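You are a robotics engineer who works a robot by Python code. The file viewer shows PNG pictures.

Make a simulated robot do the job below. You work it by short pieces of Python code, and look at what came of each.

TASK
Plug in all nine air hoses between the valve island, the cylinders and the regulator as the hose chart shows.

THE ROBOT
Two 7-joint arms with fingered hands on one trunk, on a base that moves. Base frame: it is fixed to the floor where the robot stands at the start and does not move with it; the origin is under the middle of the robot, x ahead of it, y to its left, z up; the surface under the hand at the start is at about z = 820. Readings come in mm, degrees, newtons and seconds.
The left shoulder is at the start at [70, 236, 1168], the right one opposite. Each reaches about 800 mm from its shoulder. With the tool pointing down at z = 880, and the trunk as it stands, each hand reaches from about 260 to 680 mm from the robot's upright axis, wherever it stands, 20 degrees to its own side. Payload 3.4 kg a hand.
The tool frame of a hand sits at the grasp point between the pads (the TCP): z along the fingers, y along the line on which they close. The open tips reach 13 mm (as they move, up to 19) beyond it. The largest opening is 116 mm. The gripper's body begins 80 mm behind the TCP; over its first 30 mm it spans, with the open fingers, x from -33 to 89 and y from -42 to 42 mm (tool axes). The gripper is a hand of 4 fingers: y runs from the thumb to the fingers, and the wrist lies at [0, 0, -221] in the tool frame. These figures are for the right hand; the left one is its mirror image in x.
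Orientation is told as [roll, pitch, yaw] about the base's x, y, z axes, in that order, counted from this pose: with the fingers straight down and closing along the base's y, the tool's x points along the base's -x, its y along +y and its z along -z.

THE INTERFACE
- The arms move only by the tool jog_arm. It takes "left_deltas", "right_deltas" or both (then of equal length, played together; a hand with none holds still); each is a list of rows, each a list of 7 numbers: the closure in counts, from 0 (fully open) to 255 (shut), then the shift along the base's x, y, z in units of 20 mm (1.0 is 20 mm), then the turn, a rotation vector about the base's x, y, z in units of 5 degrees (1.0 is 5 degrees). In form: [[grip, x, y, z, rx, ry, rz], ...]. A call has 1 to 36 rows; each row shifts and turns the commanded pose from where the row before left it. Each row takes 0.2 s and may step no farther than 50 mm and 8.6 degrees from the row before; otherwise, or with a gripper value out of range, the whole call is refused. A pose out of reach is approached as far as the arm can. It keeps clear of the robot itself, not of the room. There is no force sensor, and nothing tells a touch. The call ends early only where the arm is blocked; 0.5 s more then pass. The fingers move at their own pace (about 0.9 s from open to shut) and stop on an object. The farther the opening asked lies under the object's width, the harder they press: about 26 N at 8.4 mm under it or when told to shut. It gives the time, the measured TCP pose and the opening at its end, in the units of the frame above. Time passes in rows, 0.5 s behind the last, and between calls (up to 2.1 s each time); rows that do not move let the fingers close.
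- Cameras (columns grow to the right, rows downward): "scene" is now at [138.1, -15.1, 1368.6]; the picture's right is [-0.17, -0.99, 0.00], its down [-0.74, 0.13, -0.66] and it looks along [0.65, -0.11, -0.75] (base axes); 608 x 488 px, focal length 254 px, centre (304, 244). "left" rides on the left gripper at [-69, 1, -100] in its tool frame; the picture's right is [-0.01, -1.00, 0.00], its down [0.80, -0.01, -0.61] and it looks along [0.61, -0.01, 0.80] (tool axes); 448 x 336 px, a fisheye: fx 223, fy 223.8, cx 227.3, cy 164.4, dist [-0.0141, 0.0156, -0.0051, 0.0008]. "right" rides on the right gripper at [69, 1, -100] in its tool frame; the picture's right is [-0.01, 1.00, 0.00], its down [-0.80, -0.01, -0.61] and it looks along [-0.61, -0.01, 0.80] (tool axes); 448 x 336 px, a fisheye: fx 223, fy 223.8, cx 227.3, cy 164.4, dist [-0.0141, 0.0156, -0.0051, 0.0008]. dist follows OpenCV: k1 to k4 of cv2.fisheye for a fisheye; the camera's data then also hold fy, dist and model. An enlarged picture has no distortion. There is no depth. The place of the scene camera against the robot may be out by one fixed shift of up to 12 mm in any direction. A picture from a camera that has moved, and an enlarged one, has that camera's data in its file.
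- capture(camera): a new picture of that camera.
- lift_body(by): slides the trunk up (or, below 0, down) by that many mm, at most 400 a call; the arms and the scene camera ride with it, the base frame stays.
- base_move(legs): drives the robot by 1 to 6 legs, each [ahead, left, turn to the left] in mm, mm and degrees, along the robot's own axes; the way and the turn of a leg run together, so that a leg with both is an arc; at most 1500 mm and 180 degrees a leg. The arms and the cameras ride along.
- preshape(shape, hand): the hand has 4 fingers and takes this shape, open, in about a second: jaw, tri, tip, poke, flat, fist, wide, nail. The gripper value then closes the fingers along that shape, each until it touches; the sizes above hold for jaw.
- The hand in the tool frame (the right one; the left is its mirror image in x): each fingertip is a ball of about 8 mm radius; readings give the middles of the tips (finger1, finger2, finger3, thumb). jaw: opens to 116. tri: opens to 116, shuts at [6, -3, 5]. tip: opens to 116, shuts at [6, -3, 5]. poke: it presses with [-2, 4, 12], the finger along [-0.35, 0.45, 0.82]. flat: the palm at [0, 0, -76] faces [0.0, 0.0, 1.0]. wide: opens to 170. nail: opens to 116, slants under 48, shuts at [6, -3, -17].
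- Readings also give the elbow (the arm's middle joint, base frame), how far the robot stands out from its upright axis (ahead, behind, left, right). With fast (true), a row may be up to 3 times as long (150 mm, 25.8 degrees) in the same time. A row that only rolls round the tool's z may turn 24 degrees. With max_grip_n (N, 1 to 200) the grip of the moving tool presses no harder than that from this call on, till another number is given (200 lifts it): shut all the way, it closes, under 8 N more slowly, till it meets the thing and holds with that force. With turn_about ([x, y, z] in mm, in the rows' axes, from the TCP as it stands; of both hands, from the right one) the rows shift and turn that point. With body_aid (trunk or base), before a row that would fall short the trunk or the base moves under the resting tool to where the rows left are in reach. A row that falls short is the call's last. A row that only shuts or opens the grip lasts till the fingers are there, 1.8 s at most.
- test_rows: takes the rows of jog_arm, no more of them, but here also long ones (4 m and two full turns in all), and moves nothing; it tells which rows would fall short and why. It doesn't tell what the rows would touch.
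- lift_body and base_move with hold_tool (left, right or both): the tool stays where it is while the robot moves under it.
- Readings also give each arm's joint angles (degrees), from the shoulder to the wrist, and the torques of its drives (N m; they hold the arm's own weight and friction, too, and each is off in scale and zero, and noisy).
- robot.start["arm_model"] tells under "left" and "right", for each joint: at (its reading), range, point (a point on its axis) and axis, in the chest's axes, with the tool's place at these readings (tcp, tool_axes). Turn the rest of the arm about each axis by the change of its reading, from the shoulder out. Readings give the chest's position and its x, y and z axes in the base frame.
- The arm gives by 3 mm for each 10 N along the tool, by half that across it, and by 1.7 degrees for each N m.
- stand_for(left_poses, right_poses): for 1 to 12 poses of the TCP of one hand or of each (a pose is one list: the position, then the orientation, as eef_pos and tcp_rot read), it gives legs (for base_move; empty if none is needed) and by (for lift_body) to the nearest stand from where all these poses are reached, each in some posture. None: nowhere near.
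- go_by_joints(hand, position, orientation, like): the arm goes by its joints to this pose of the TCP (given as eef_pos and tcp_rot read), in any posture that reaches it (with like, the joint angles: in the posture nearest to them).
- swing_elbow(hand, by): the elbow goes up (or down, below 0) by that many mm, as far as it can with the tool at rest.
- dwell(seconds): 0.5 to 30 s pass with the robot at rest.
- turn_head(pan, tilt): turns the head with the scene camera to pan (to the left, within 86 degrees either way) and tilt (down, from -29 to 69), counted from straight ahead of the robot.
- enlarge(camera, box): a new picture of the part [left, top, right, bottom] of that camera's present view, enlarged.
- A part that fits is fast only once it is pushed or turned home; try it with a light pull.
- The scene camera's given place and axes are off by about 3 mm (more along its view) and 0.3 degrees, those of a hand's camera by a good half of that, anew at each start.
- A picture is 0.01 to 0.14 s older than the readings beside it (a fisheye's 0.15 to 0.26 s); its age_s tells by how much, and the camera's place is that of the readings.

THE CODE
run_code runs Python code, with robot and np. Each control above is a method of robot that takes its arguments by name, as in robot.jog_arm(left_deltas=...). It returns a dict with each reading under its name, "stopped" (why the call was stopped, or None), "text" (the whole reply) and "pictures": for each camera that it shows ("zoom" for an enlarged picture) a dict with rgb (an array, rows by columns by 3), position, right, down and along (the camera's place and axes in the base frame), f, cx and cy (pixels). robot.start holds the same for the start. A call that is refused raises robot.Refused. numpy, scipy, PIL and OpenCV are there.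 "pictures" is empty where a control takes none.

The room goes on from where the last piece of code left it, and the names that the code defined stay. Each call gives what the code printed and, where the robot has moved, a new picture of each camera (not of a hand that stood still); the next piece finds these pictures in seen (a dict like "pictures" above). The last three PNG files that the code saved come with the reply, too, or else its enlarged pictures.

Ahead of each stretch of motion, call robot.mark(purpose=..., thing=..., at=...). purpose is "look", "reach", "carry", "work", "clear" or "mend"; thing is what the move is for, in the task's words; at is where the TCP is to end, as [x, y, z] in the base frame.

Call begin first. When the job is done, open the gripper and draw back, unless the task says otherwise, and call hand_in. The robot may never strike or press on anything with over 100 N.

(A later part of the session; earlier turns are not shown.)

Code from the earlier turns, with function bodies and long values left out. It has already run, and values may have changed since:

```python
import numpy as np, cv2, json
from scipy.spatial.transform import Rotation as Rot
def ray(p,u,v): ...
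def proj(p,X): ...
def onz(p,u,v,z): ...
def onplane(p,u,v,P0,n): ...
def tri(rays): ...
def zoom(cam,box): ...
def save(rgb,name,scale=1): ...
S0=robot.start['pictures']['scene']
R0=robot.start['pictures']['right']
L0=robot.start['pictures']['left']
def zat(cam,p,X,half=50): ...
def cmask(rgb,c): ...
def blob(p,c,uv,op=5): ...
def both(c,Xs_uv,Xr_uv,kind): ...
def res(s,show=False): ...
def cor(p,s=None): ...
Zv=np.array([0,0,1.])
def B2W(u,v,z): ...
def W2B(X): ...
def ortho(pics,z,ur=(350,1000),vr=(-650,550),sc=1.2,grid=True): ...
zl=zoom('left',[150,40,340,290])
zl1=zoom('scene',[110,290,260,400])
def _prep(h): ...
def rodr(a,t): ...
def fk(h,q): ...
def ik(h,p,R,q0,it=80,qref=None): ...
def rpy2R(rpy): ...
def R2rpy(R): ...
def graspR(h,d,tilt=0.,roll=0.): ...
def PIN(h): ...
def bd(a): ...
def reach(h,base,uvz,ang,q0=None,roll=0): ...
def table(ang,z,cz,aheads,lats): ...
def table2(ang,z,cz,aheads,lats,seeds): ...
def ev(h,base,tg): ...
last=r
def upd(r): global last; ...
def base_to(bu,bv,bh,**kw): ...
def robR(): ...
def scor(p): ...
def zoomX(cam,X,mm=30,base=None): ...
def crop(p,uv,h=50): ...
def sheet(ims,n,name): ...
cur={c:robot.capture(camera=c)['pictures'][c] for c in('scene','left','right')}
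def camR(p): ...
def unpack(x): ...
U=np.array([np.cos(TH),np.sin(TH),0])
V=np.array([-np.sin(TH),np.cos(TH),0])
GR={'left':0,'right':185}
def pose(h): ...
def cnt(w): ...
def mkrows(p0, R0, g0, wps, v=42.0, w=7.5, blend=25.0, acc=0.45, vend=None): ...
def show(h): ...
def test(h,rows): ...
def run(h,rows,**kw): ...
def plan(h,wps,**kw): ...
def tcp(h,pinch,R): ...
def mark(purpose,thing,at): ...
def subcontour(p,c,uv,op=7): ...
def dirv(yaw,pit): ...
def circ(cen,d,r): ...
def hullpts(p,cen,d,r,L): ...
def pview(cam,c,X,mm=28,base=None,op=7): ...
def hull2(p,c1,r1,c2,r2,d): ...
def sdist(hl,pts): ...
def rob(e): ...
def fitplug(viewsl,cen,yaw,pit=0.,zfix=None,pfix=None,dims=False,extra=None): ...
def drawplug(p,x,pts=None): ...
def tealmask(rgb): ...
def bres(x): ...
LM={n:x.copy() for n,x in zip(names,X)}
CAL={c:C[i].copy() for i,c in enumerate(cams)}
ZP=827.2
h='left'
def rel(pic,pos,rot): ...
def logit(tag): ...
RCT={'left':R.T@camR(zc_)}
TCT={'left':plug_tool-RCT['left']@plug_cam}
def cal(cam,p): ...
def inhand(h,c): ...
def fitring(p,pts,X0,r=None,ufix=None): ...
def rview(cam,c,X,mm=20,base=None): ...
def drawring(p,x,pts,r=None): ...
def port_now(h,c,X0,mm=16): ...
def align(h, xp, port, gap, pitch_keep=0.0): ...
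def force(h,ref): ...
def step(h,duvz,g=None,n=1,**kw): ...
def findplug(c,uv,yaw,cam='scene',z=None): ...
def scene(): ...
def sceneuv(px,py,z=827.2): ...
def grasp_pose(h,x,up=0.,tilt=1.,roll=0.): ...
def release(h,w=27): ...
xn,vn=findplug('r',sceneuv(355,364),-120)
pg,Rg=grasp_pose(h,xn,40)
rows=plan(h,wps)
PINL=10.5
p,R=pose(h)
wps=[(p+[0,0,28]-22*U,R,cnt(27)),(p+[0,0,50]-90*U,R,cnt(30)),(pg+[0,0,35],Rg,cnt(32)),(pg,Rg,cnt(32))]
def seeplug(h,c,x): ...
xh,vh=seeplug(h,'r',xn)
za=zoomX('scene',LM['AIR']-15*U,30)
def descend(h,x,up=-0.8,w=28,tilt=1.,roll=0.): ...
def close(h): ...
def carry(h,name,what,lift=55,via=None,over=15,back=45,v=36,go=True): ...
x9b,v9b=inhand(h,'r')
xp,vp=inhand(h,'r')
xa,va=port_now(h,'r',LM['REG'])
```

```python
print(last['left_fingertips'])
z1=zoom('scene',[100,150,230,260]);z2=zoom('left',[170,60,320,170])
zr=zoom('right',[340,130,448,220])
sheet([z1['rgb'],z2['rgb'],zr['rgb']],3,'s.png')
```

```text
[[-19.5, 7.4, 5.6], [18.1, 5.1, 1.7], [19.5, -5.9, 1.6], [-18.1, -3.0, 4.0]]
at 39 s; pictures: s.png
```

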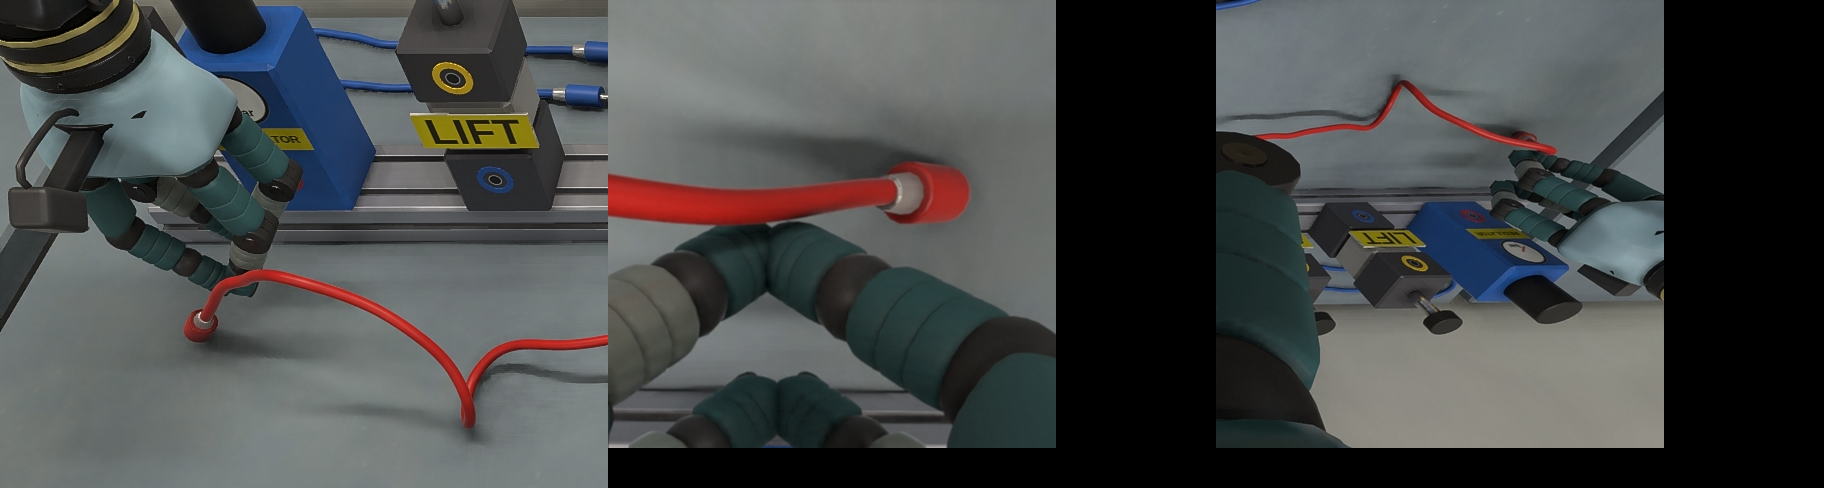

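```python
a,b,c=cal('scene',z1),cal('left',z2),cal('right',zr)
print('plug',W2B(tri([ray(a,201,326),ray(b,930-608,192),ray(c,1523-1216,138)])[0]))
print('ferrule end',W2B(tri([ray(a,207,312),ray(b,893-608,192)])[0]))
for uv in [(225,281),(265,274),(330,290),(420,335),(468,420)]:
    o,d=ray(a,*uv);print(uv,[W2B(o+d*(zz-o[2])/d[2]) for zz in(823,860,890)])
for uv in [(0,197),(120,206),(200,202)]:
    o,d=ray(b,*uv);print(uv,[W2B(o+d*(zz-o[2])/d[2]) for zz in(860,890,910)])
p,R=pose('left');print([W2B(p+R@np.array(t)) for t in last['left_fingertips']])
save(np.zeros((8,8,3)),'s.png')
```

```text
plug [740.7 417.1 836.2]
ferrule end [735.2 402.6 855.2]
(225, 281) [array([787.8, 426.2, 823. ]), array([755. , 396.1, 860. ]), array([728.4, 371.7, 890. ])]
(265, 274) [array([793.5, 403.2, 823. ]), array([760.2, 374.7, 860. ]), array([733.3, 351.6, 890. ])]
(330, 290) [array([780. , 358.7, 823. ]), array([747.7, 333.4, 860. ]), array([721.6, 312.8, 890. ])]
(420, 335) [array([744.1, 294.4, 823. ]), array([714.3, 273.5, 860. ]), array([690.2, 256.6, 890. ])]
(468, 420) [array([682. , 251.9, 823. ]), array([656.6, 234. , 860. ]), array([636. , 219.5, 890. ])]
(0, 197) [array([734.8, 338.9, 860. ]), array([722.8, 347.3, 890. ]), array([714.8, 352.9, 910. ])]
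(120, 206) [array([736.5, 365.4, 860. ]), array([724.1, 367.5, 890. ]), array([715.8, 368.9, 910. ])]
(200, 202) [array([735.3, 383.2, 860. ]), array([723.1, 381.1, 890. ]), array([715.1, 379.6, 910. ])]
[array([738.4, 368.9, 877.8]), array([775.9, 371.4, 882.6]), array([777.2, 382.4, 882.8]), array([739.7, 379.3, 879.5])]
at 39 s; pictures: s.png
```

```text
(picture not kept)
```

```python
p,R=pose(h)
wps=[(p-35*U-12*V+[0,0,-12],R,255),(p-85*U-25*V+[0,0,-36],R,255),(p-110*U-28*V+[0,0,-42],R,255)]
mark('mend','red air hose, lay the slipped plug down',wps[-1][0])
run(h,plan(h,wps,v=20))
z1=zoom('scene',[90,150,310,310])
```

```text
left pinch [665.  348.6 838.5] ang 0.2 tilt 1.5 roll -0.4 w 0.2 q [103, 69, -124, 103, -91, 66, 124] el [ 389.6  472.7 1182.4] t 41.4
at 41 s; pictures: scene, left, 262_zoom.png
```

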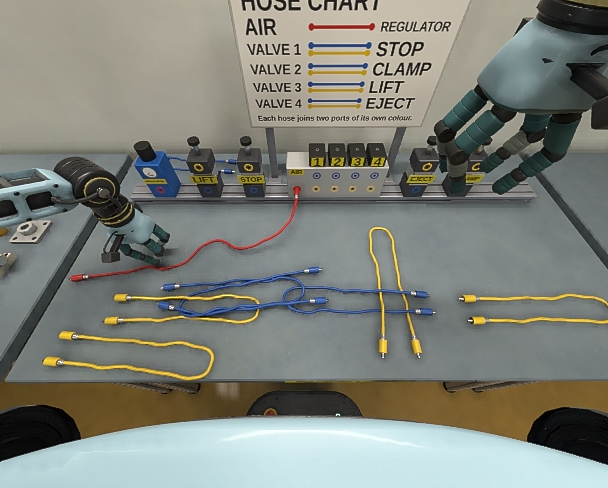

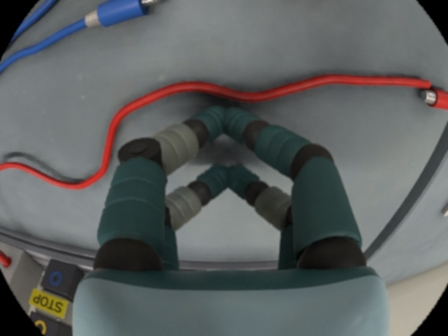

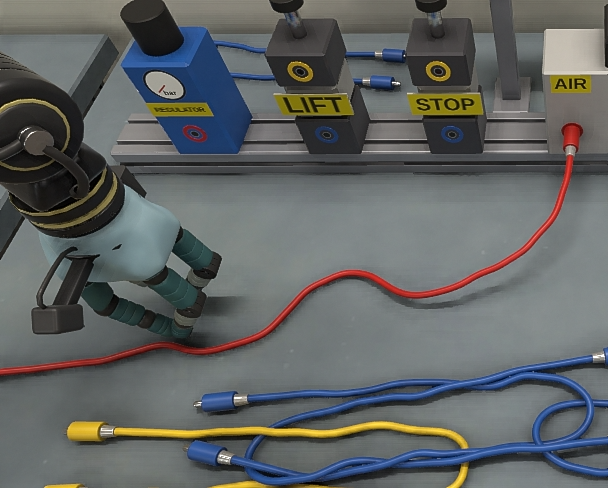

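```python
xr,vr=findplug('r',sceneuv(77,278),100)
S0c=cor(S0)
Xb,e=tri([ray(S0c,263,473),ray(L0,219,88)]);print('button',Xb,e)
for uv in [(181,80),(245,80),(212,69),(150,110),(278,110),(155,180),(270,180),(165,75),(262,75)]:
    print(uv,onz(zl,*uv,Xb[2]))
zleg=cor(zl1)
for uv in [(398,357),(440,340),(425,366),(300,345),(345,325)]: print('leg',W2B(onz(zleg,*uv,0)))
zz=zoom('scene',[0,330,200,430]);
def basedist(base,pt):
    d=np.array(pt)-base[:2];a=np.radians(base[2]);return np.array([d[0]*np.cos(a)+d[1]*np.sin(a),-d[0]*np.sin(a)+d[1]*np.cos(a)])
tgR=[((xr[:3]@U,xr[:3]@V,829),xr[3]),((805,374,880),0),((540,392,829),90),((490,388,829),90),((459,467,829),90),((411,471,829),90),((519,292,829),75),((805,-136,882),0),((805,-39,882),0),((805,248,953),0),((805,128,878),0)]
for base in [(200,200,25,1169),(250,200,20,1169),(250,200,30,1169),(250,170,35,1169),(280,200,15,1169),(280,220,0,1169),(230,230,10,1169),(260,150,45,1169)]:
    print(base,ev('right',base,tgR),basedist(np.array(base),(430,510)))
```

```text
found [588.3 513.4 827.2] yaw 98.6 fit 0.072
button [141.8 120.1 273.3] [3.4303183826990535, 3.43031838269906]
(181, 80) [225.3 105.7 273.3]
(245, 80) [226.9 -87.4 273.3]
(212, 69) [256.6  13.8 273.3]
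(150, 110) [134.6 205.1 273.3]
(278, 110) [ 137.9 -203.1  273.3]
(155, 180) [-120.6  203.   273.3]
(270, 180) [-117.1 -219.4  273.3]
(165, 75) [238.9 153.5 273.3]
(262, 75) [ 241.3 -136.6  273.3]
leg [437.  524.6   0. ]
leg [460.6 479.7   0. ]
leg [430.3 488.6   0. ]
leg [438.9 648.8   0. ]
leg [466.4 602.5   0. ]
(200, 200, 25, 1169) [16, 16, 39, 34, 21, 15, 16, 42, 36, 13, 21] [339.5 183.8]
(250, 200, 20, 1169) [8, 9, 31, 28, 11, 5, 15, 41, 35, 6, 14] [275.2 229.7]
(250, 200, 30, 1169) [23, 0, 30, 26, 21, 15, 7, 31, 28, 1, 12] [310.9 178.5]
(250, 170, 35, 1169) [24, -3, 32, 29, 22, 15, 9, 25, 24, -4, 8] [342.5 175.3]
(280, 200, 15, 1169) [0, 7, 23, 20, 3, -19, 17, 37, 31, 4, 11] [225.1 260.6]
(280, 220, 0, 1169) [-176, -79, 12, 10, -63, -96, 23, 34, 34, 16, 20] [150. 290.]
(230, 230, 10, 1169) [-7, 10, 26, 24, 7, 3, 20, 35, 34, 18, 24] [245.6 241. ]
(260, 150, 45, 1169) [36, -14, 27, 24, 30, 22, 5, 11, 17, -20, 3] [374.8 134.4]
at 41 s; pictures: 266_zoom.png, 267_zoom.png
```

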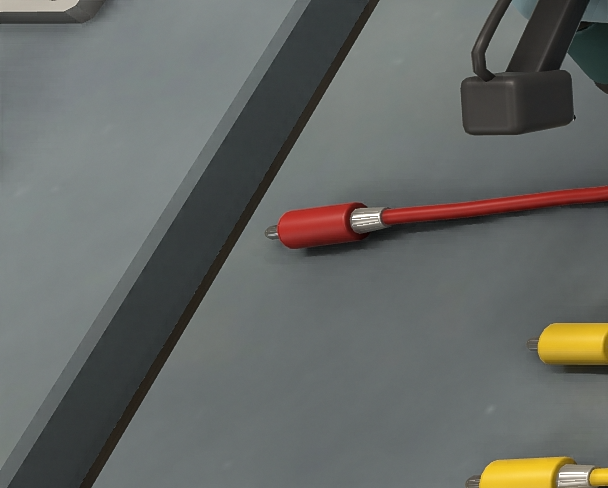

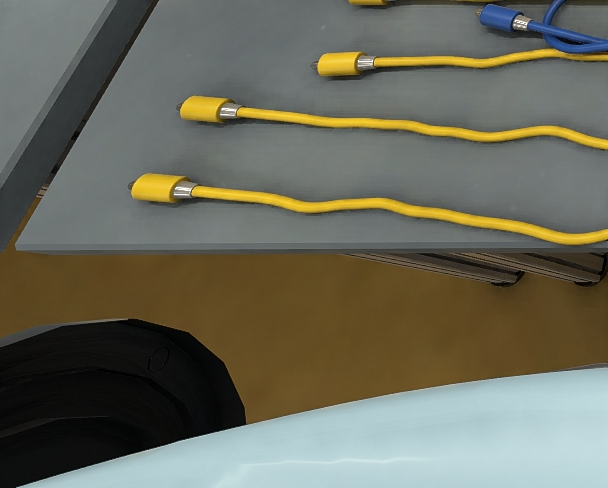

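```python
p,R=pose('left');Rp=graspR('left',bd(-45),0)
pk=B2W(189+370,400,1080)
mark('clear','left hand clear of the bench',pk)
rows=plan('left',[(p+[0,0,70]+15*U,R,cnt(25)),(pk,Rp,cnt(32))]);print(test('left',rows)[:200])
run('left',rows)
mark('mend','red air hose, slipped plug',grasp_pose('right',xr)[0])
base_to(200,200,25)
upd(robot.preshape(shape='jaw',hand='right'));GR['right']=0
show('left');show('right')
```

```text
every row is in reach
left fingertips at the last pose, as now bent (base frame): [[629.0, 252.0, 1073.0], [650.0, 220.0, 1077.0], [658.0, 225.0, 1077.0], [637.0, 255.0, 1075.0]]
left pinch [ 574.4  387.  1073.5] ang -45.0 tilt -0.0 roll 0.4 w 32.8 q [126, 89, -102, 114, -79, 112, 73] el [ 299.2  504.9 1181.7] t 44.0
base [206.7 196. ] 25.2
left pinch [ 375.   716.6 1074.2] ang -18.9 tilt -0.3 roll 0.5 w 32.8 q [126, 89, -102, 114, -79, 112, 73] el [  78.   700.4 1183.6] t 47.0
right pinch [ 627.5  185.1 1151.8] ang 25.3 tilt -0.1 roll 0.0 w 115.9 q [-4, 147, 30, 115, -31, 81, 129] el [ 463.3  -93.1 1402.4] t 47.0
at 47 s; pictures: scene, right, left
```

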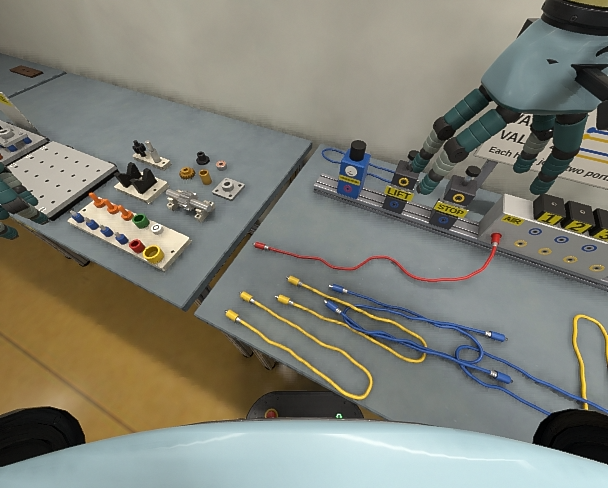

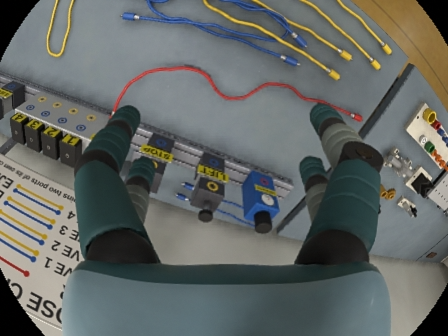

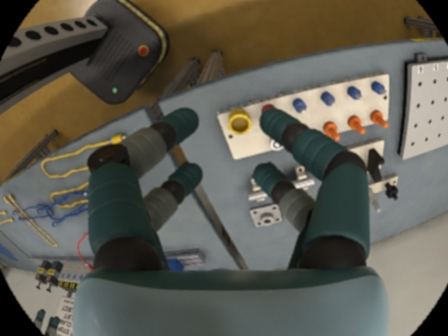

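```python
h='right'
pcs=robot.capture(camera='right')['pictures']['right'];p,R=pose(h)
print(rel(pcs,last['right_eef_pos'],last['right_tcp_rot']))
Rm=(R.T@camR(pcs)+rpy2R(robot.start['right_tcp_rot']).T@camR(R0)+rpy2R([0.1,0.1,-15.8]).T@camR(cur['right']))/3
RCT['right']=Rot.from_matrix(Rm).as_matrix()@Rot.from_rotvec(np.radians(CAL['right'][3:])).as_matrix()
TCT['right']=np.mean([rel(pcs,last['right_eef_pos'],last['right_tcp_rot'])[0],[68.4,-0.5,-101.9],[66,-1,-102.5]],0)+RCT['right']@CAL['right'][:3];print(TCT)
xr,vr=findplug('r',(588,513),98)
pg,Rg=grasp_pose(h,xr,40)
rows=plan(h,[(pg+[0,0,90],Rg,cnt(40)),(pg,Rg,cnt(32))]);t=test(h,rows);print(len(rows),t[:600])
if t.startswith('every row'):
    run(h,rows);xh,vh=seeplug(h,'r',xr)
    a=cal('left',zoom('left',[160,90,295,200]));b=cal('right',zoom('right',[160,90,295,200]))
    sheet([drawplug(vh[0],xh,vh[1]),a['rgb'],b['rgb']],3,'s.png');print(last['left_fingertips'],last['right_fingertips'])
```

```text
(array([  67.9,   -1.5, -101.7]), [-0.6062, -0.0046, 0.7952])
{'left': array([ -70.8,    1.1, -103.6]), 'right': array([  67.9,    0.2, -103.2])}
found [589.1 507.8 827.2] yaw 98.6 fit 0.073
14 right hand would fall short: row 6, 7, 8, 9, 10, 11 (row 6: joint 1, 2 at its end (1 is at the shoulder); short by 36.0 mm and 7.0 degrees; another posture of the arm reaches the last pose; with body_aid the robot looks for a place from which the rows are in reach)
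right fingertips at the last pose, as now bent (base frame): [[633.0, 301.0, 869.0], [637.0, 338.0, 869.0], [766.0, 323.0, 869.0], [762.0, 286.0, 869.0]]
at 47 s; pictures: scene, 275_zoom.png
```

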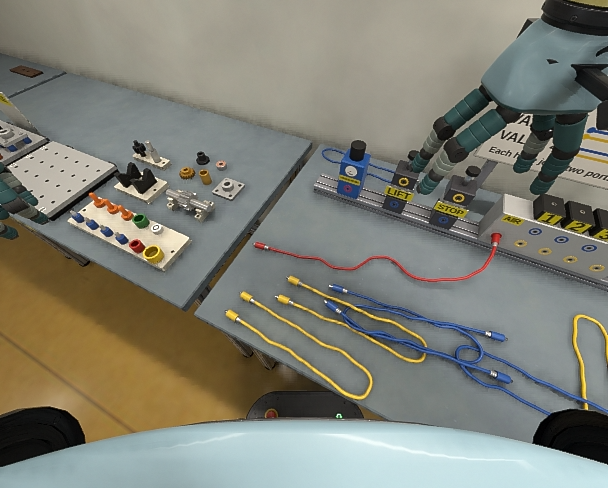

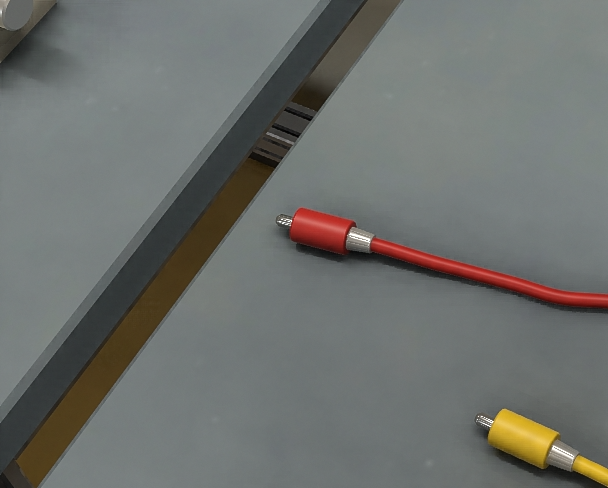

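```python
def chest(): return np.array(last['chest position']),np.array(last['chest axes']).T
def ikw(h,p,R,q0):
    c,Rc=chest();return ik(h,Rc.T@(p-c),Rc.T@R,q0)
c_,Rc_=chest()
for up in (60,130):
    q1,e,m,el=ikw(h,pg+[0,0,up],Rg,[100,10,-110,70,-70,70,80]);print(q1,e,m)
    q0=np.array(last['right_joint angles'])
    for f in np.linspace(0,1,11):
        x,Rx,P,A=fk(h,q0+f*(q1-q0));print(round(f,1),W2B(c_+Rc_@x),'wrist',W2B(c_+Rc_@P[5]),'elbow',W2B(c_+Rc_@P[3]),np.round(Rc_@Rx[:,2],2).tolist())
```

```text
[ 94.   -4.4 -98.1  65.3 -82.7  83.   85.7] 4.1315974893169683e-13 18.635873925225603
0.0 [ 608.2  177.6 1157. ] wrist [ 608.   177.2 1378.5] elbow [ 461.7  -89.2 1402.7] [0.0, 0.0, -1.0]
0.1 [ 669.7  122.2 1186.9] wrist [ 658.9   66.7 1401. ] elbow [ 457.6 -158.3 1358.4] [0.11, 0.23, -0.97]
0.2 [ 714.8   71.4 1178.1] wrist [ 700.4  -29.6 1374.7] elbow [ 463.9 -205.  1295.9] [0.18, 0.42, -0.89]
0.3 [ 747.3   52.  1136.8] wrist [ 740.5  -83.7 1311.7] elbow [ 483.5 -223.6 1226. ] [0.19, 0.58, -0.79]
0.4 [ 766.7   78.  1081.1] wrist [ 779.9  -80.2 1235.5] elbow [ 515.4 -212.2 1161.2] [0.13, 0.71, -0.7]
0.5 [ 768.1  145.7 1030.1] wrist [ 811.3  -20.  1170.6] elbow [ 554.3 -173.2 1112.3] [0.01, 0.77, -0.63]
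0.6 [746.4 237.1 994.1] wrist [ 822.5   81.8 1132.6] elbow [ 592.3 -112.7 1086.6] [-0.15, 0.77, -0.63]
0.7 [703.6 328.8 971.7] wrist [ 803.7  202.1 1123.3] elbow [ 620.6  -38.8 1086.1] [-0.29, 0.67, -0.68]
0.8 [651.8 402.8 955.3] wrist [ 752.9  318.  1133.1] elbow [ 631.7   39.4 1107.5] [-0.34, 0.49, -0.8]
0.9 [609.8 452.9 940.7] wrist [ 678.   413.1 1147.6] elbow [ 620.9  113.7 1143.2] [-0.25, 0.25, -0.93]
1.0 [592.5 485.  933.8] wrist [ 593.1  481.2 1155.3] elbow [ 587.7  177.7 1183.5] [0.0, 0.02, -1.0]
[103.8  -4.8 -98.2  64.  -73.4  86.7  84.2] 4.0939716582134663e-13 18.21153065698936
0.0 [ 608.2  177.6 1157. ] wrist [ 608.   177.2 1378.5] elbow [ 461.7  -89.2 1402.7] [0.0, 0.0, -1.0]
0.1 [ 666.3  122.9 1192.9] wrist [ 655.7   64.4 1406.3] elbow [ 454.7 -159.8 1358.4] [0.12, 0.24, -0.96]
0.2 [ 708.6   73.6 1191.5] wrist [ 694.6  -33.9 1384.6] elbow [ 460.1 -207.  1295.3] [0.19, 0.45, -0.87]
0.3 [ 740.1   56.2 1159.1] wrist [ 734.6  -88.7 1326.5] elbow [ 481.2 -224.8 1225.6] [0.19, 0.63, -0.76]
0.4 [ 760.6   84.2 1114.3] wrist [ 776.7  -84.3 1257.2] elbow [ 516.2 -211.7 1163.1] [0.13, 0.75, -0.65]
0.5 [ 764.   153.3 1075.5] wrist [ 811.9  -22.  1202.1] elbow [ 558.8 -170.6 1119.6] [-0.0, 0.82, -0.57]
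0.6 [ 743.9  245.1 1051.2] wrist [ 826.2   81.7 1176. ] elbow [ 599.6 -108.4 1101.9] [-0.17, 0.81, -0.56]
0.7 [ 701.6  336.2 1037.5] wrist [ 808.3  202.9 1178.6] elbow [ 628.5  -33.8 1111.2] [-0.31, 0.71, -0.64]
0.8 [ 649.8  408.8 1025.5] wrist [ 756.4  318.6 1197.5] elbow [ 637.    43.6 1142.2] [-0.36, 0.52, -0.78]
0.9 [ 608.2  456.6 1011.5] wrist [ 679.5  413.3 1216.7] elbow [ 620.9  115.7 1185.4] [-0.26, 0.27, -0.93]
1.0 [ 592.5  485.  1003.8] wrist [ 593.1  481.2 1225.3] elbow [ 580.6  176.6 1229.1] [0.0, 0.02, -1.0]
at 47 s; pictures: none, as the robot has not moved
```

```python
q0=np.array(last['right_joint angles'])
for tgt,ang in [((520,290,1020),85),((480,300,1020),90),((540,330,1020),90)]:
    Rt=graspR(h,bd(ang),0)
    q1,e,m,el=ikw(h,B2W(*tgt),Rt,[100,10,-100,100,-70,70,80]);print(tgt,q1,e,m)
    mx=[]
    for f in np.linspace(0,1,11):
        x,Rx,P,A=fk(h,q0+f*(q1-q0));cam=x+Rx@np.array([89,0,-100])
        mx.append(np.r_[W2B(c_+Rc_@x),W2B(c_+Rc_@P[5]),W2B(c_+Rc_@cam),W2B(c_+Rc_@P[3])])
    print(np.round(mx).astype(int))
```

```text
(520, 290, 1020) [ 117.    32.1 -100.1  124.2  -68.4   81.4  118.7] 2.231775009716849e-13 19.82815297707573
[[ 608  178 1157  608  177 1379  528  139 1257  462  -89 1403]
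 [ 639  125 1174  631   88 1392  551   83 1265  444 -151 1371]
 [ 655   90 1169  647   17 1378  565   39 1254  438 -198 1323]
 [ 661   82 1151  661  -22 1346  574   17 1229  447 -225 1268]
 [ 659  103 1129  676  -24 1309  581   21 1201  472 -231 1217]
 [ 646  145 1112  686    8 1281  583   48 1178  508 -217 1178]
 [ 621  197 1100  683   65 1267  577   87 1162  549 -186 1158]
 [ 586  245 1090  662  134 1265  561  130 1153  587 -143 1161]
 [ 548  279 1073  621  200 1267  540  166 1144  615  -94 1185]
 [ 522  294 1048  569  254 1261  521  191 1133  626  -44 1226]
 [ 520  290 1020  520  290 1242  512  201 1120  617    3 1276]]
(480, 300, 1020) [119.4  26.1 -99.3 126.1 -66.   78.3 120.7] 2.0499370905515993e-13 17.85025347665679
[[ 608  178 1157  608  177 1379  528  139 1257  462  -89 1403]
 [ 638  127 1175  631   87 1392  550   83 1265  444 -153 1369]
 [ 652   96 1171  646   16 1377  563   41 1254  440 -200 1318]
 [ 657   93 1154  660  -20 1344  572   23 1230  451 -226 1261]
 [ 652  120 1136  674  -17 1309  577   32 1204  479 -229 1209]
 [ 635  167 1124  681   21 1284  576   62 1184  518 -211 1171]
 [ 602  221 1116  672   83 1275  565  105 1172  561 -175 1155]
 [ 558  268 1107  643  153 1276  542  148 1164  599 -127 1163]
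 [ 512  299 1088  593  218 1278  514  183 1154  623  -73 1193]
 [ 482  309 1056  533  269 1268  490  204 1139  628  -20 1239]
 [ 480  300 1020  480  300 1242  480  211 1120  610   29 1292]]
(540, 330, 1020) [ 115.    25.2 -100.4  113.4  -68.9   82.   109.9] 4.439925419719793e-13 30.589501093942374
[[ 608  178 1157  608  177 1379  528  139 1257  462  -89 1403]
 [ 644  125 1177  636   84 1395  556   81 1268  446 -153 1369]
 [ 664   89 1174  656    9 1380  574   34 1256  442 -200 1318]
 [ 675   80 1155  675  -33 1345  589   11 1230  454 -226 1261]
 [ 678  102 1131  696  -35 1304  601   16 1198  481 -228 1207]
 [ 669  149 1112  711    3 1273  608   46 1172  519 -210 1168]
 [ 646  208 1100  712   69 1258  605   93 1156  562 -173 1149]
 [ 610  264 1089  692  147 1258  591  144 1146  600 -124 1154]
 [ 570  306 1073  650  223 1262  570  190 1139  625  -69 1181]
 [ 542  328 1048  594  286 1259  549  223 1130  632  -14 1223]
 [ 540  330 1020  540  330 1242  540  241 1120  618   37 1274]]
at 47 s; pictures: none, as the robot has not moved
```

```python
r=upd(robot.go_by_joints(hand='right',position=[float(x) for x in B2W(540,330,1020)],orientation=[float(x) for x in R2rpy(Rt)],like=[float(x) for x in q1]));show(h)
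rows=plan(h,[(pg+[0,0,50]-20*V,Rg,cnt(40)),(pg,Rg,cnt(32))]);t=test(h,rows);print(len(rows),t[:300])
if t.startswith('every row'):
    run(h,rows);xh,vh=seeplug(h,'r',xr)
    a=cal('left',zoom('left',[160,90,295,200]));b=cal('right',zoom('right',[160,90,295,200]))
    sheet([drawplug(vh[0],xh,vh[1]),a['rgb'],b['rgb']],3,'s.png');print(last['left_fingertips'],last['right_fingertips'])
```

```text
Traceback (most recent call last):
  File "code43", line 2, in <module>
    r=upd(robot.go_by_joints(hand='right',position=[float(x) for x in B2W(540,330,1020)],orientation=[float(x) for x in R2rpy(Rt)],like=[float(x) for x in q1]));show(h)
          ~~~~~~~~~~~~~~~~~~^^^^^^^^^^^^^^^^^^^^^^^^^^^^^^^^^^^^^^^^^^^^^^^^^^^^^^^^^^^^^^^^^^^^^^^^^^^^^^^^^^^^^^^^^^^^^^^^^^^^^^^^^^^^^^^^^^^^^^^^^^^^^^^^^^^
Refused: it found no way there; nothing moved
at 47 s; pictures: scene
```

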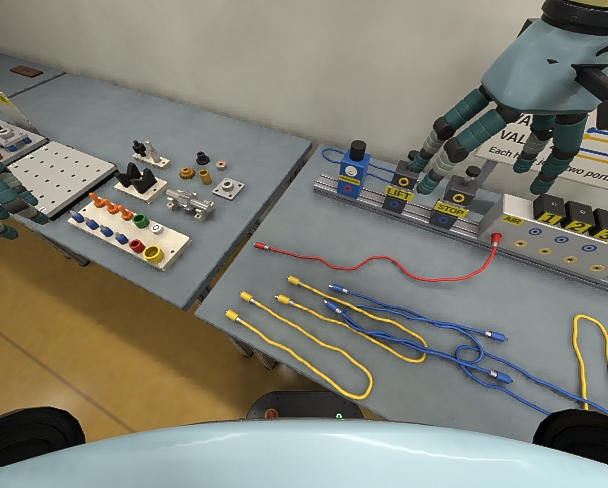

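```python
p,R=pose(h)
def rel2w(a,l,z):
    x,y,hd=last['robot x, y, heading'];return np.array([x,y,0])+rodr(Zv,np.radians(hd))@np.array([a,l,z])
for via in [(330,-230,950),(300,-300,950),(380,-200,930),(280,-150,950),(330,-380,950)]:
    Rv=graspR(h,bd(55),0)
    rows=plan(h,[(rel2w(*via),Rv,cnt(60)),(pg+[0,0,60]-30*V,Rg,cnt(40)),(pg,Rg,cnt(32))]);t=test(h,rows);print(via,W2B(rel2w(*via)),len(rows),t[:200].split('\n')[0])
```

```text
(330, -230, 950) [603.3 128.6 950. ] 17 right hand would fall short: row 11, 12, 13, 14, 15, 16, 17 (row 11: joint 1, 2 at its end (1 is at the shoulder); short by 32.0 mm and 4.0 degrees; another posture of the arm reaches the last pose; w
(300, -300, 950) [606.   52.5 950. ] 19 right hand would fall short: row 13, 14, 15, 16, 17, 18, 19 (row 13: joint 1, 2 at its end (1 is at the shoulder); short by 25.0 mm and 3.0 degrees; another posture of the arm reaches the last pose; w
(380, -200, 930) [635.7 177.  930. ] 16 right hand would fall short: row 10, 11, 12, 13, 14, 15, 16 (row 10: joint 1, 2 at its end (1 is at the shoulder); short by 31.0 mm and 5.0 degrees; another posture of the arm reaches the last pose; w
(280, -150, 950) [523.9 179.6 950. ] 16 right hand would fall short: row 10, 11, 12, 13, 14, 15, 16 (row 10: joint 1, 2 at its end (1 is at the shoulder); short by 42.0 mm and 6.0 degrees; another posture of the arm reaches the last pose; w
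(330, -380, 950) [667.2  -7.1 950. ] 22 every row is in reach
at 47 s; pictures: scene
```

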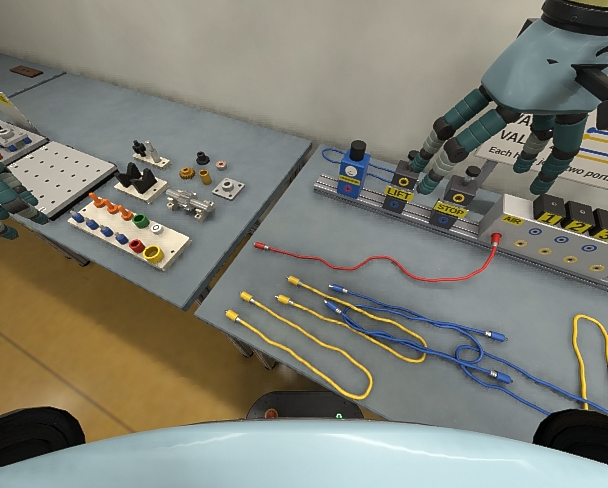

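```python
rows=plan(h,[(rel2w(330,-380,950),Rv,cnt(60)),(pg+[0,0,60]-30*V,Rg,cnt(40)),(pg,Rg,cnt(32))])
r=run(h,rows)
if not r['stopped']:
    xh,vh=seeplug(h,'r',xr)
    a=cal('left',zoom('left',[160,90,295,200]));b=cal('right',zoom('right',[160,90,295,200]))
    sheet([drawplug(vh[0],xh,vh[1]),a['rgb'],b['rgb']],3,'s.png');print(last['left_fingertips'],last['right_fingertips'])
```

```text
right pinch [592.4 500.5 866.9] ang 98.4 tilt 1.0 roll 0.1 w 33.4 q [73, -5, -81, 64, -110, 91, 84] el [ 580.1  174.6 1094.1] t 53.0
hand sees [590.7 505.3 829.2] [98.6 -0. ] fit 0.021
[[-19.3, 23.9, 3.7], [19.7, 23.9, 4.1], [19.3, -22.9, 4.9], [-18.4, -24.4, 4.3]] [[19.5, 24.0, 4.0], [-19.4, 24.3, 4.3], [-18.9, -23.9, 4.6], [19.5, -24.0, 4.6]]
at 53 s; pictures: scene, right, s.png
```

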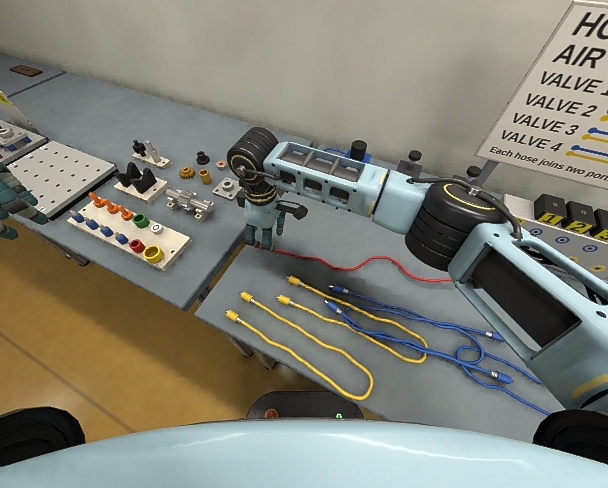

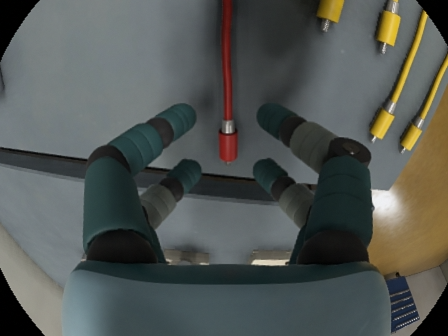

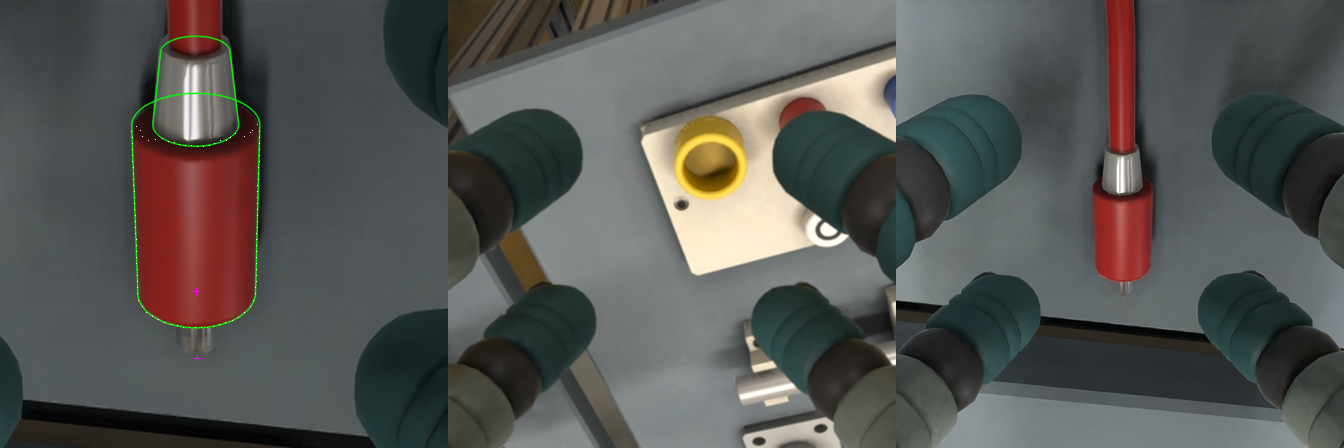

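```python
def intool(hh,pic,uv,z=4.3):
    p,R=pose(hh);o,d=ray(pic,*uv);o=R.T@(o-p);d=R.T@d;return o+d*(z-o[2])/d[2]
Lf,Lr=intool('left',a,(226.5,284)),intool('left',a,(229.5,110));Rf_,Rr=intool('right',b,(223.5,272)),intool('right',b,(221,94))
print(Lf,Lr,Rf_,Rr)
TCT['left'][1]-=(Lf[1]+Lr[1])/2
TCT['right'][1]-=(Rf_[1]+Rr[1])/2
TCT['right'][0]+=(-(Lf[0]+Lr[0])-(Rf_[0]+Rr[0]))/2
print(TCT)
xh,vh=seeplug(h,'r',xr)
tq=last[h+'_joint torques']
descend(h,xh,up=-2.5,tilt=0);print(force(h,tq),last['right_fingertips']);x9,v9=inhand(h,'r')
sheet([drawplug(v9[0],x9,v9[1])],1,'s.png')
```

```text
[ 9.3 -0.5  4.3] [-26.3  -0.4   4.3] [-9.5  0.1  4.3] [25.9 -0.1  4.3]
{'left': array([ -70.8,    1.5, -103.6]), 'right': array([  68.2,    0.2, -103.2])}
hand sees [590.8 505.  829.2] [98.6 -0.1] fit 0.019
right pinch [589.4 503.6 830.2] ang 98.7 tilt 0.1 roll 0.1 w 27.7 q [70, -7, -83, 59, -111, 87, 82] el [ 568.8  178.2 1078. ] t 54.3
[-0.4  0.8 -2.3] [[19.2, 22.0, 5.0], [-18.8, 22.6, 5.1], [-19.1, -21.9, 4.5], [19.2, -22.0, 5.4]]
plug [589.2 507.8 826.9] yaw/pit [98.7  1.5] in tool [-4.2 -0.4  3.3] fit 0.043
at 54 s; pictures: scene, right, s.png
```

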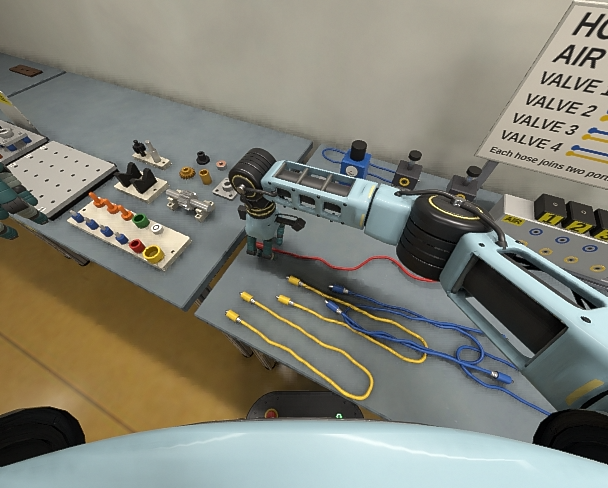

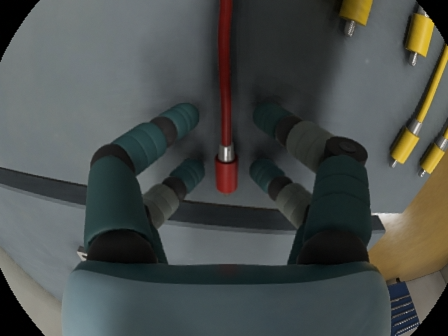

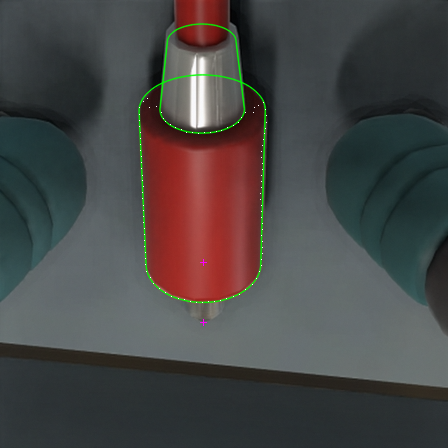

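```python
step(h,(0,0,-1.5));print(force(h,tq),last['right_fingertips']);x9,v9=inhand(h,'r')
zA=zoom(h,[190,135,265,210])
run(h,[[255,0,0,0,0,0,0],[255,0,0,0,0,0,0]],max_grip_n=8);print(force(h,tq),last['right_fingertips'])
zB=zoom(h,[190,135,265,210]);zC=zoom(h,[170,90,285,205])
sheet([zA['rgb'],zB['rgb'],zC['rgb']],3,'s.png')
x9,v9=inhand(h,'r')
```

```text
right pinch [590.8 503.9 830.5] ang 98.7 tilt 0.1 roll 0.0 w 28.1 q [70, -7, -84, 59, -111, 87, 82] el [ 569.1  177.6 1081.3] t 54.7
[-0.7  1.3 -3.3] [[19.2, 22.0, 5.0], [-18.8, 22.6, 5.1], [-19.1, -21.9, 4.5], [19.2, -22.0, 5.4]]
plug [591. 508. 829.] yaw/pit [98.7  1.2] in tool [-4.1 -0.8  1.5] fit 0.04
right pinch [588.9 504.1 831.4] ang 98.7 tilt -0.0 roll 0.0 w 0.2 q [70, -7, -83, 59, -111, 87, 82] el [ 568.5  182.1 1081. ] t 56.4
[-1.   1.1 -7.9] [[18.8, 10.1, 6.8], [-18.8, 13.5, 4.1], [-19.0, -15.6, 5.3], [18.2, -8.6, 6.8]]
plug [588.3 508.7 828.6] yaw/pit [97.5  3. ] in tool [-4.7 -0.1  2.8] fit 0.086
at 57 s; pictures: scene, right, s.png
```

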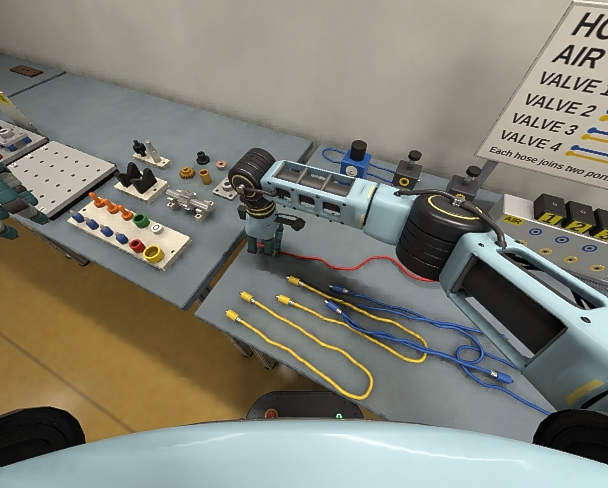

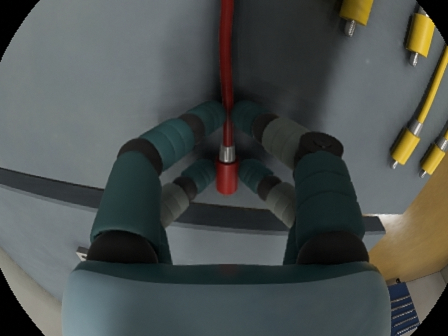

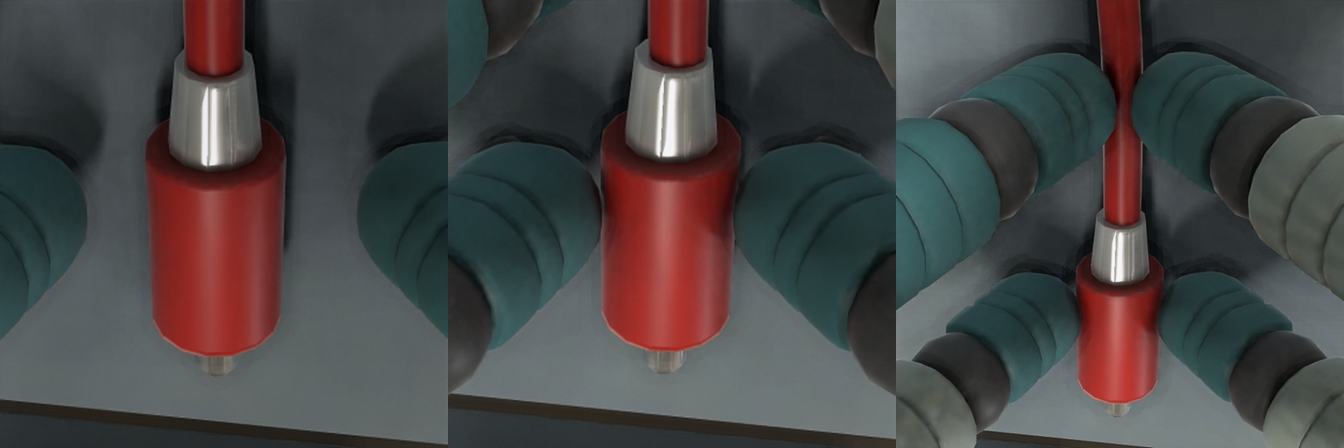

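```python
def inhand(h,c):
    p,R=pose(h);d=R[:,0]*(1 if h=='left' else -1);c0=p+R@PIN(h)+4.5*d+2.5*R[:,2]
    z=cal(h,zoomX(h,c0,26));pts,ok=subcontour(z,c,proj(z,c0),5);v=(z,pts[ok])
    def ex(x): return np.r_[(x[:3]-c0)/8,x[4]/30]
    x,e=fitplug([v],c0,np.degrees(np.arctan2(d@V,d@U)),0,extra=ex)
    t=R.T@(x[:3]-p)-PIN(h);t[0]*=(1 if h=='left' else -1)
    print('plug',W2B(x[:3]),'yaw/pit',x[3:],'in tool',t,'fit',e);return x,v
def look(h,c,name):
    xp,vp=inhand(h,c);xa,va=port_now(h,c,LM[name]);print('   map',W2B(LM[name]))
    sheet([drawplug(vp[0],xp,vp[1]),drawring(va[0],xa,va[1])],2,'s.png');return xp,xa
if carry(h,'REG','red air hose, second plug to the regulator',lift=45,v=32):
    print(last[h+'_fingertips']);xp,xa=look(h,'r','REG')
```

```text
right pinch [777.9 373.5 878.7] ang 0.2 tilt 1.2 roll -0.2 w 0.2 q [72, 12, -69, 59, -115, 94, 158] el [ 617.7   99.4 1090.3] t 61.1
[[19.2, 9.4, 6.1], [-19.8, 12.7, 3.7], [-19.9, -12.0, 3.3], [17.9, -8.0, 7.1]]
plug [782.7 373.9 875.5] yaw/pit [-0.7  3.2] in tool [4.7 0.4 3.3] fit 0.095
port [820.9 368.8 879.9] fit 0.028
   map [821.3 374.5 876.6]
at 61 s; pictures: scene, right, s.png
```

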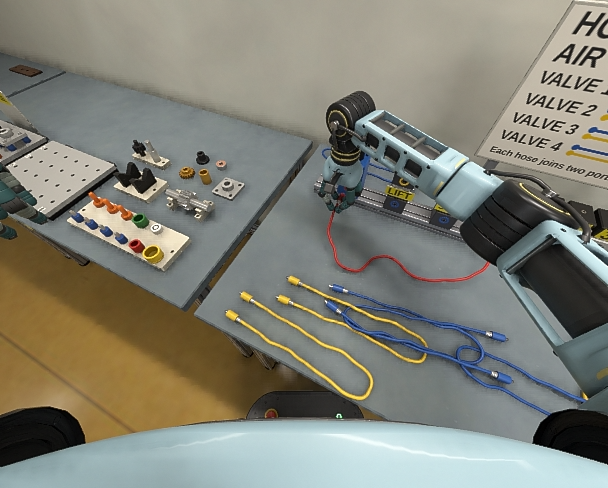

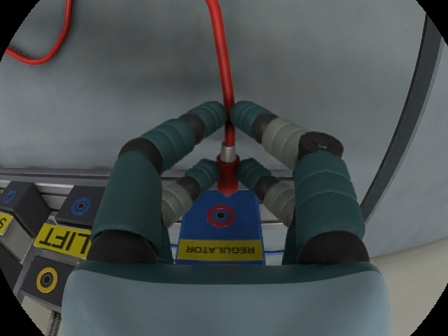

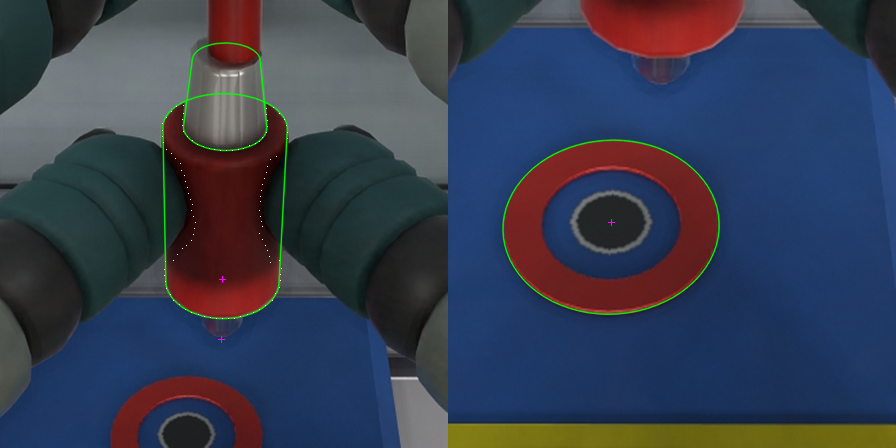

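```python
BOX={'left':[195,140,265,210],'right':[193,135,263,205]}
def insert(h,xp,xa,what,over=5.5,dz=0.):
    global TQ
    p,R=pose(h);tl=np.degrees(np.arcsin((R[:,0]*(1 if h=='left' else -1))[2]))
    keep=float(np.clip(xp[4]-tl+1.0,0,None))
    xa=xa+[0,0,dz]
    p1,R1=align(h,xp,xa,PINL+3.5,keep);p2,_=align(h,xp,xa,-over,keep)
    # the pin's tip, not the body's face, has to meet the hole
    sh_=np.array([0,0,-0.6*PINL*np.sin(np.radians(keep))]);p1=p1+sh_;p2=p2+sh_
    mark('work',what,p2-over*U);TQ=last[h+'_joint torques']
    run(h,plan(h,[(p1,R1,255),(p2,R1,255)],v=7,blend=2.5,acc=0.6))
    F=force(h,TQ);print('force',F,last[h+'_fingertips']);return zoom(h,BOX[h])
def pull(h,d=5.5):
    step(h,(-d,0,0),n=2);print('pull force',force(h,TQ));return zoom(h,BOX[h])
zA=insert(h,xp,xa,'red air hose into the regulator')
sheet([zA['rgb']],1,'s.png')
```

```text
right pinch [804.8 368.4 883.8] ang 0.8 tilt 0.9 roll -0.2 w 0.2 q [74, 9, -69, 48, -114, 93, 150] el [ 613.1  114.9 1105.4] t 63.0
force [14.2  1.2 -1.1] [[19.3, 10.1, 5.8], [-19.2, 12.2, 4.7], [-19.9, -12.0, 3.3], [17.9, -8.0, 7.1]]
at 63 s; pictures: scene, right, s.png
```

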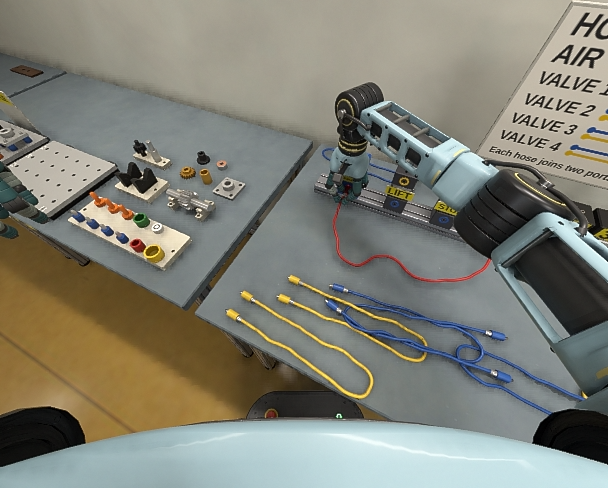

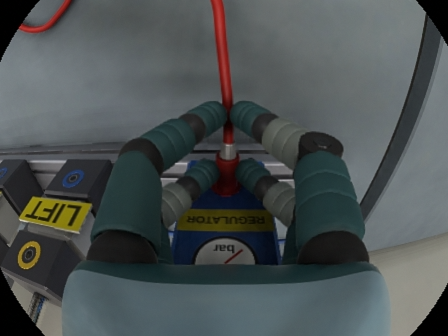

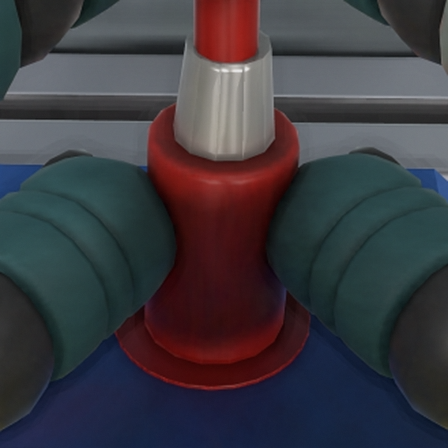

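```python
zB=pull(h,6.5)
sheet([zA['rgb'],zB['rgb']],2,'s.png')
xy,vy=findplug('y',(540,392),90)
```

```text
right pinch [804.7 367.8 884.1] ang 0.8 tilt 1.3 roll -0.2 w 0.2 q [74, 10, -69, 52, -115, 93, 152] el [ 618.2  107.4 1101.3] t 63.7
pull force [ 0.7 -1.6 -3.1]
found [539.9 388.3 827.2] yaw 89.4 fit 0.077
at 64 s; pictures: scene, s.png
```

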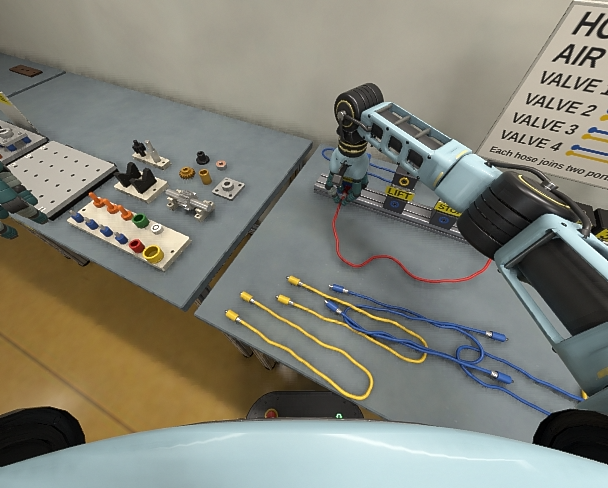

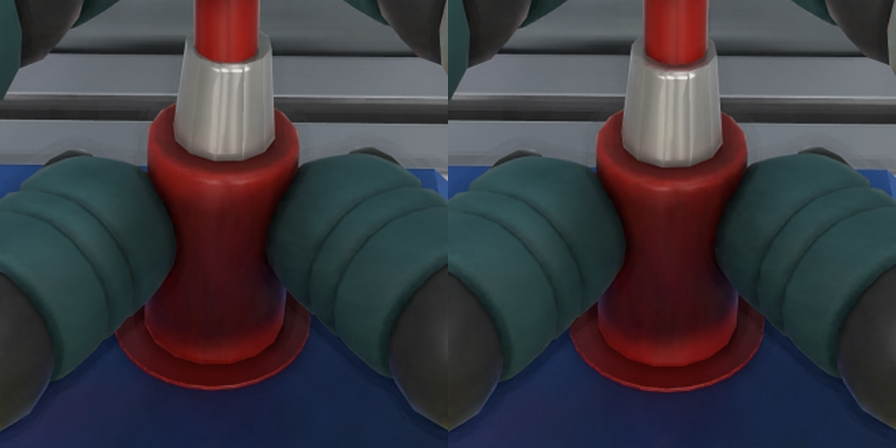

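```python
step(h,(-1.5,0,0));print('pull force',force(h,TQ));zB=zoom(h,BOX[h])
def goto_hover(h,x,what,via=None,w=32,up=40,go=True,rel=True):
    p,R=pose(h);pg,Rg=grasp_pose(h,x,up,0)
    wps=([(p+[0,0,28]-22*U,R,cnt(27)),(p+[0,0,50]-90*U,R,cnt(30))] if rel else [])+(via or [])+[(pg+[0,0,30],Rg,cnt(w)),(pg,Rg,cnt(w))]
    g0=GR[h]
    if rel: GR[h]=cnt(27)
    rows=plan(h,wps);t=test(h,rows);GR[h]=g0
    if not t.startswith('every row') or not go: print(len(rows),t[:500]);return False
    if rel: release(h)
    mark('reach',what,pg-[0,0,up]);run(h,rows);return True
if goto_hover(h,xy,'yellow hose for valve 3, first plug'):
    xh,vh=seeplug(h,'y',xy)
    sheet([zB['rgb'],drawplug(vh[0],xh,vh[1])],2,'s.png')
```

```text
right pinch [804.3 367.3 884. ] ang 0.8 tilt 1.3 roll -0.2 w 0.2 q [74, 11, -69, 52, -115, 93, 152] el [ 619.4  106.5 1101.6] t 64.3
pull force [-3.1 -3.  -2.5]
right pinch [801.1 367.7 881.8] ang 0.7 tilt 1.2 roll -0.3 w 26.9 q [74, 11, -69, 53, -115, 93, 153] el [ 619.   107.5 1101.6] t 65.4
right pinch [537.3 384.7 866.6] ang 89.2 tilt -0.6 roll 0.2 w 30.6 q [67, 17, -81, 105, -110, 97, 111] el [ 615.2   73.1 1068.1] t 69.4
hand sees [540.  387.4 829.2] [88.7 -4.1] fit 0.024
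at 69 s; pictures: scene, right, s.png
```

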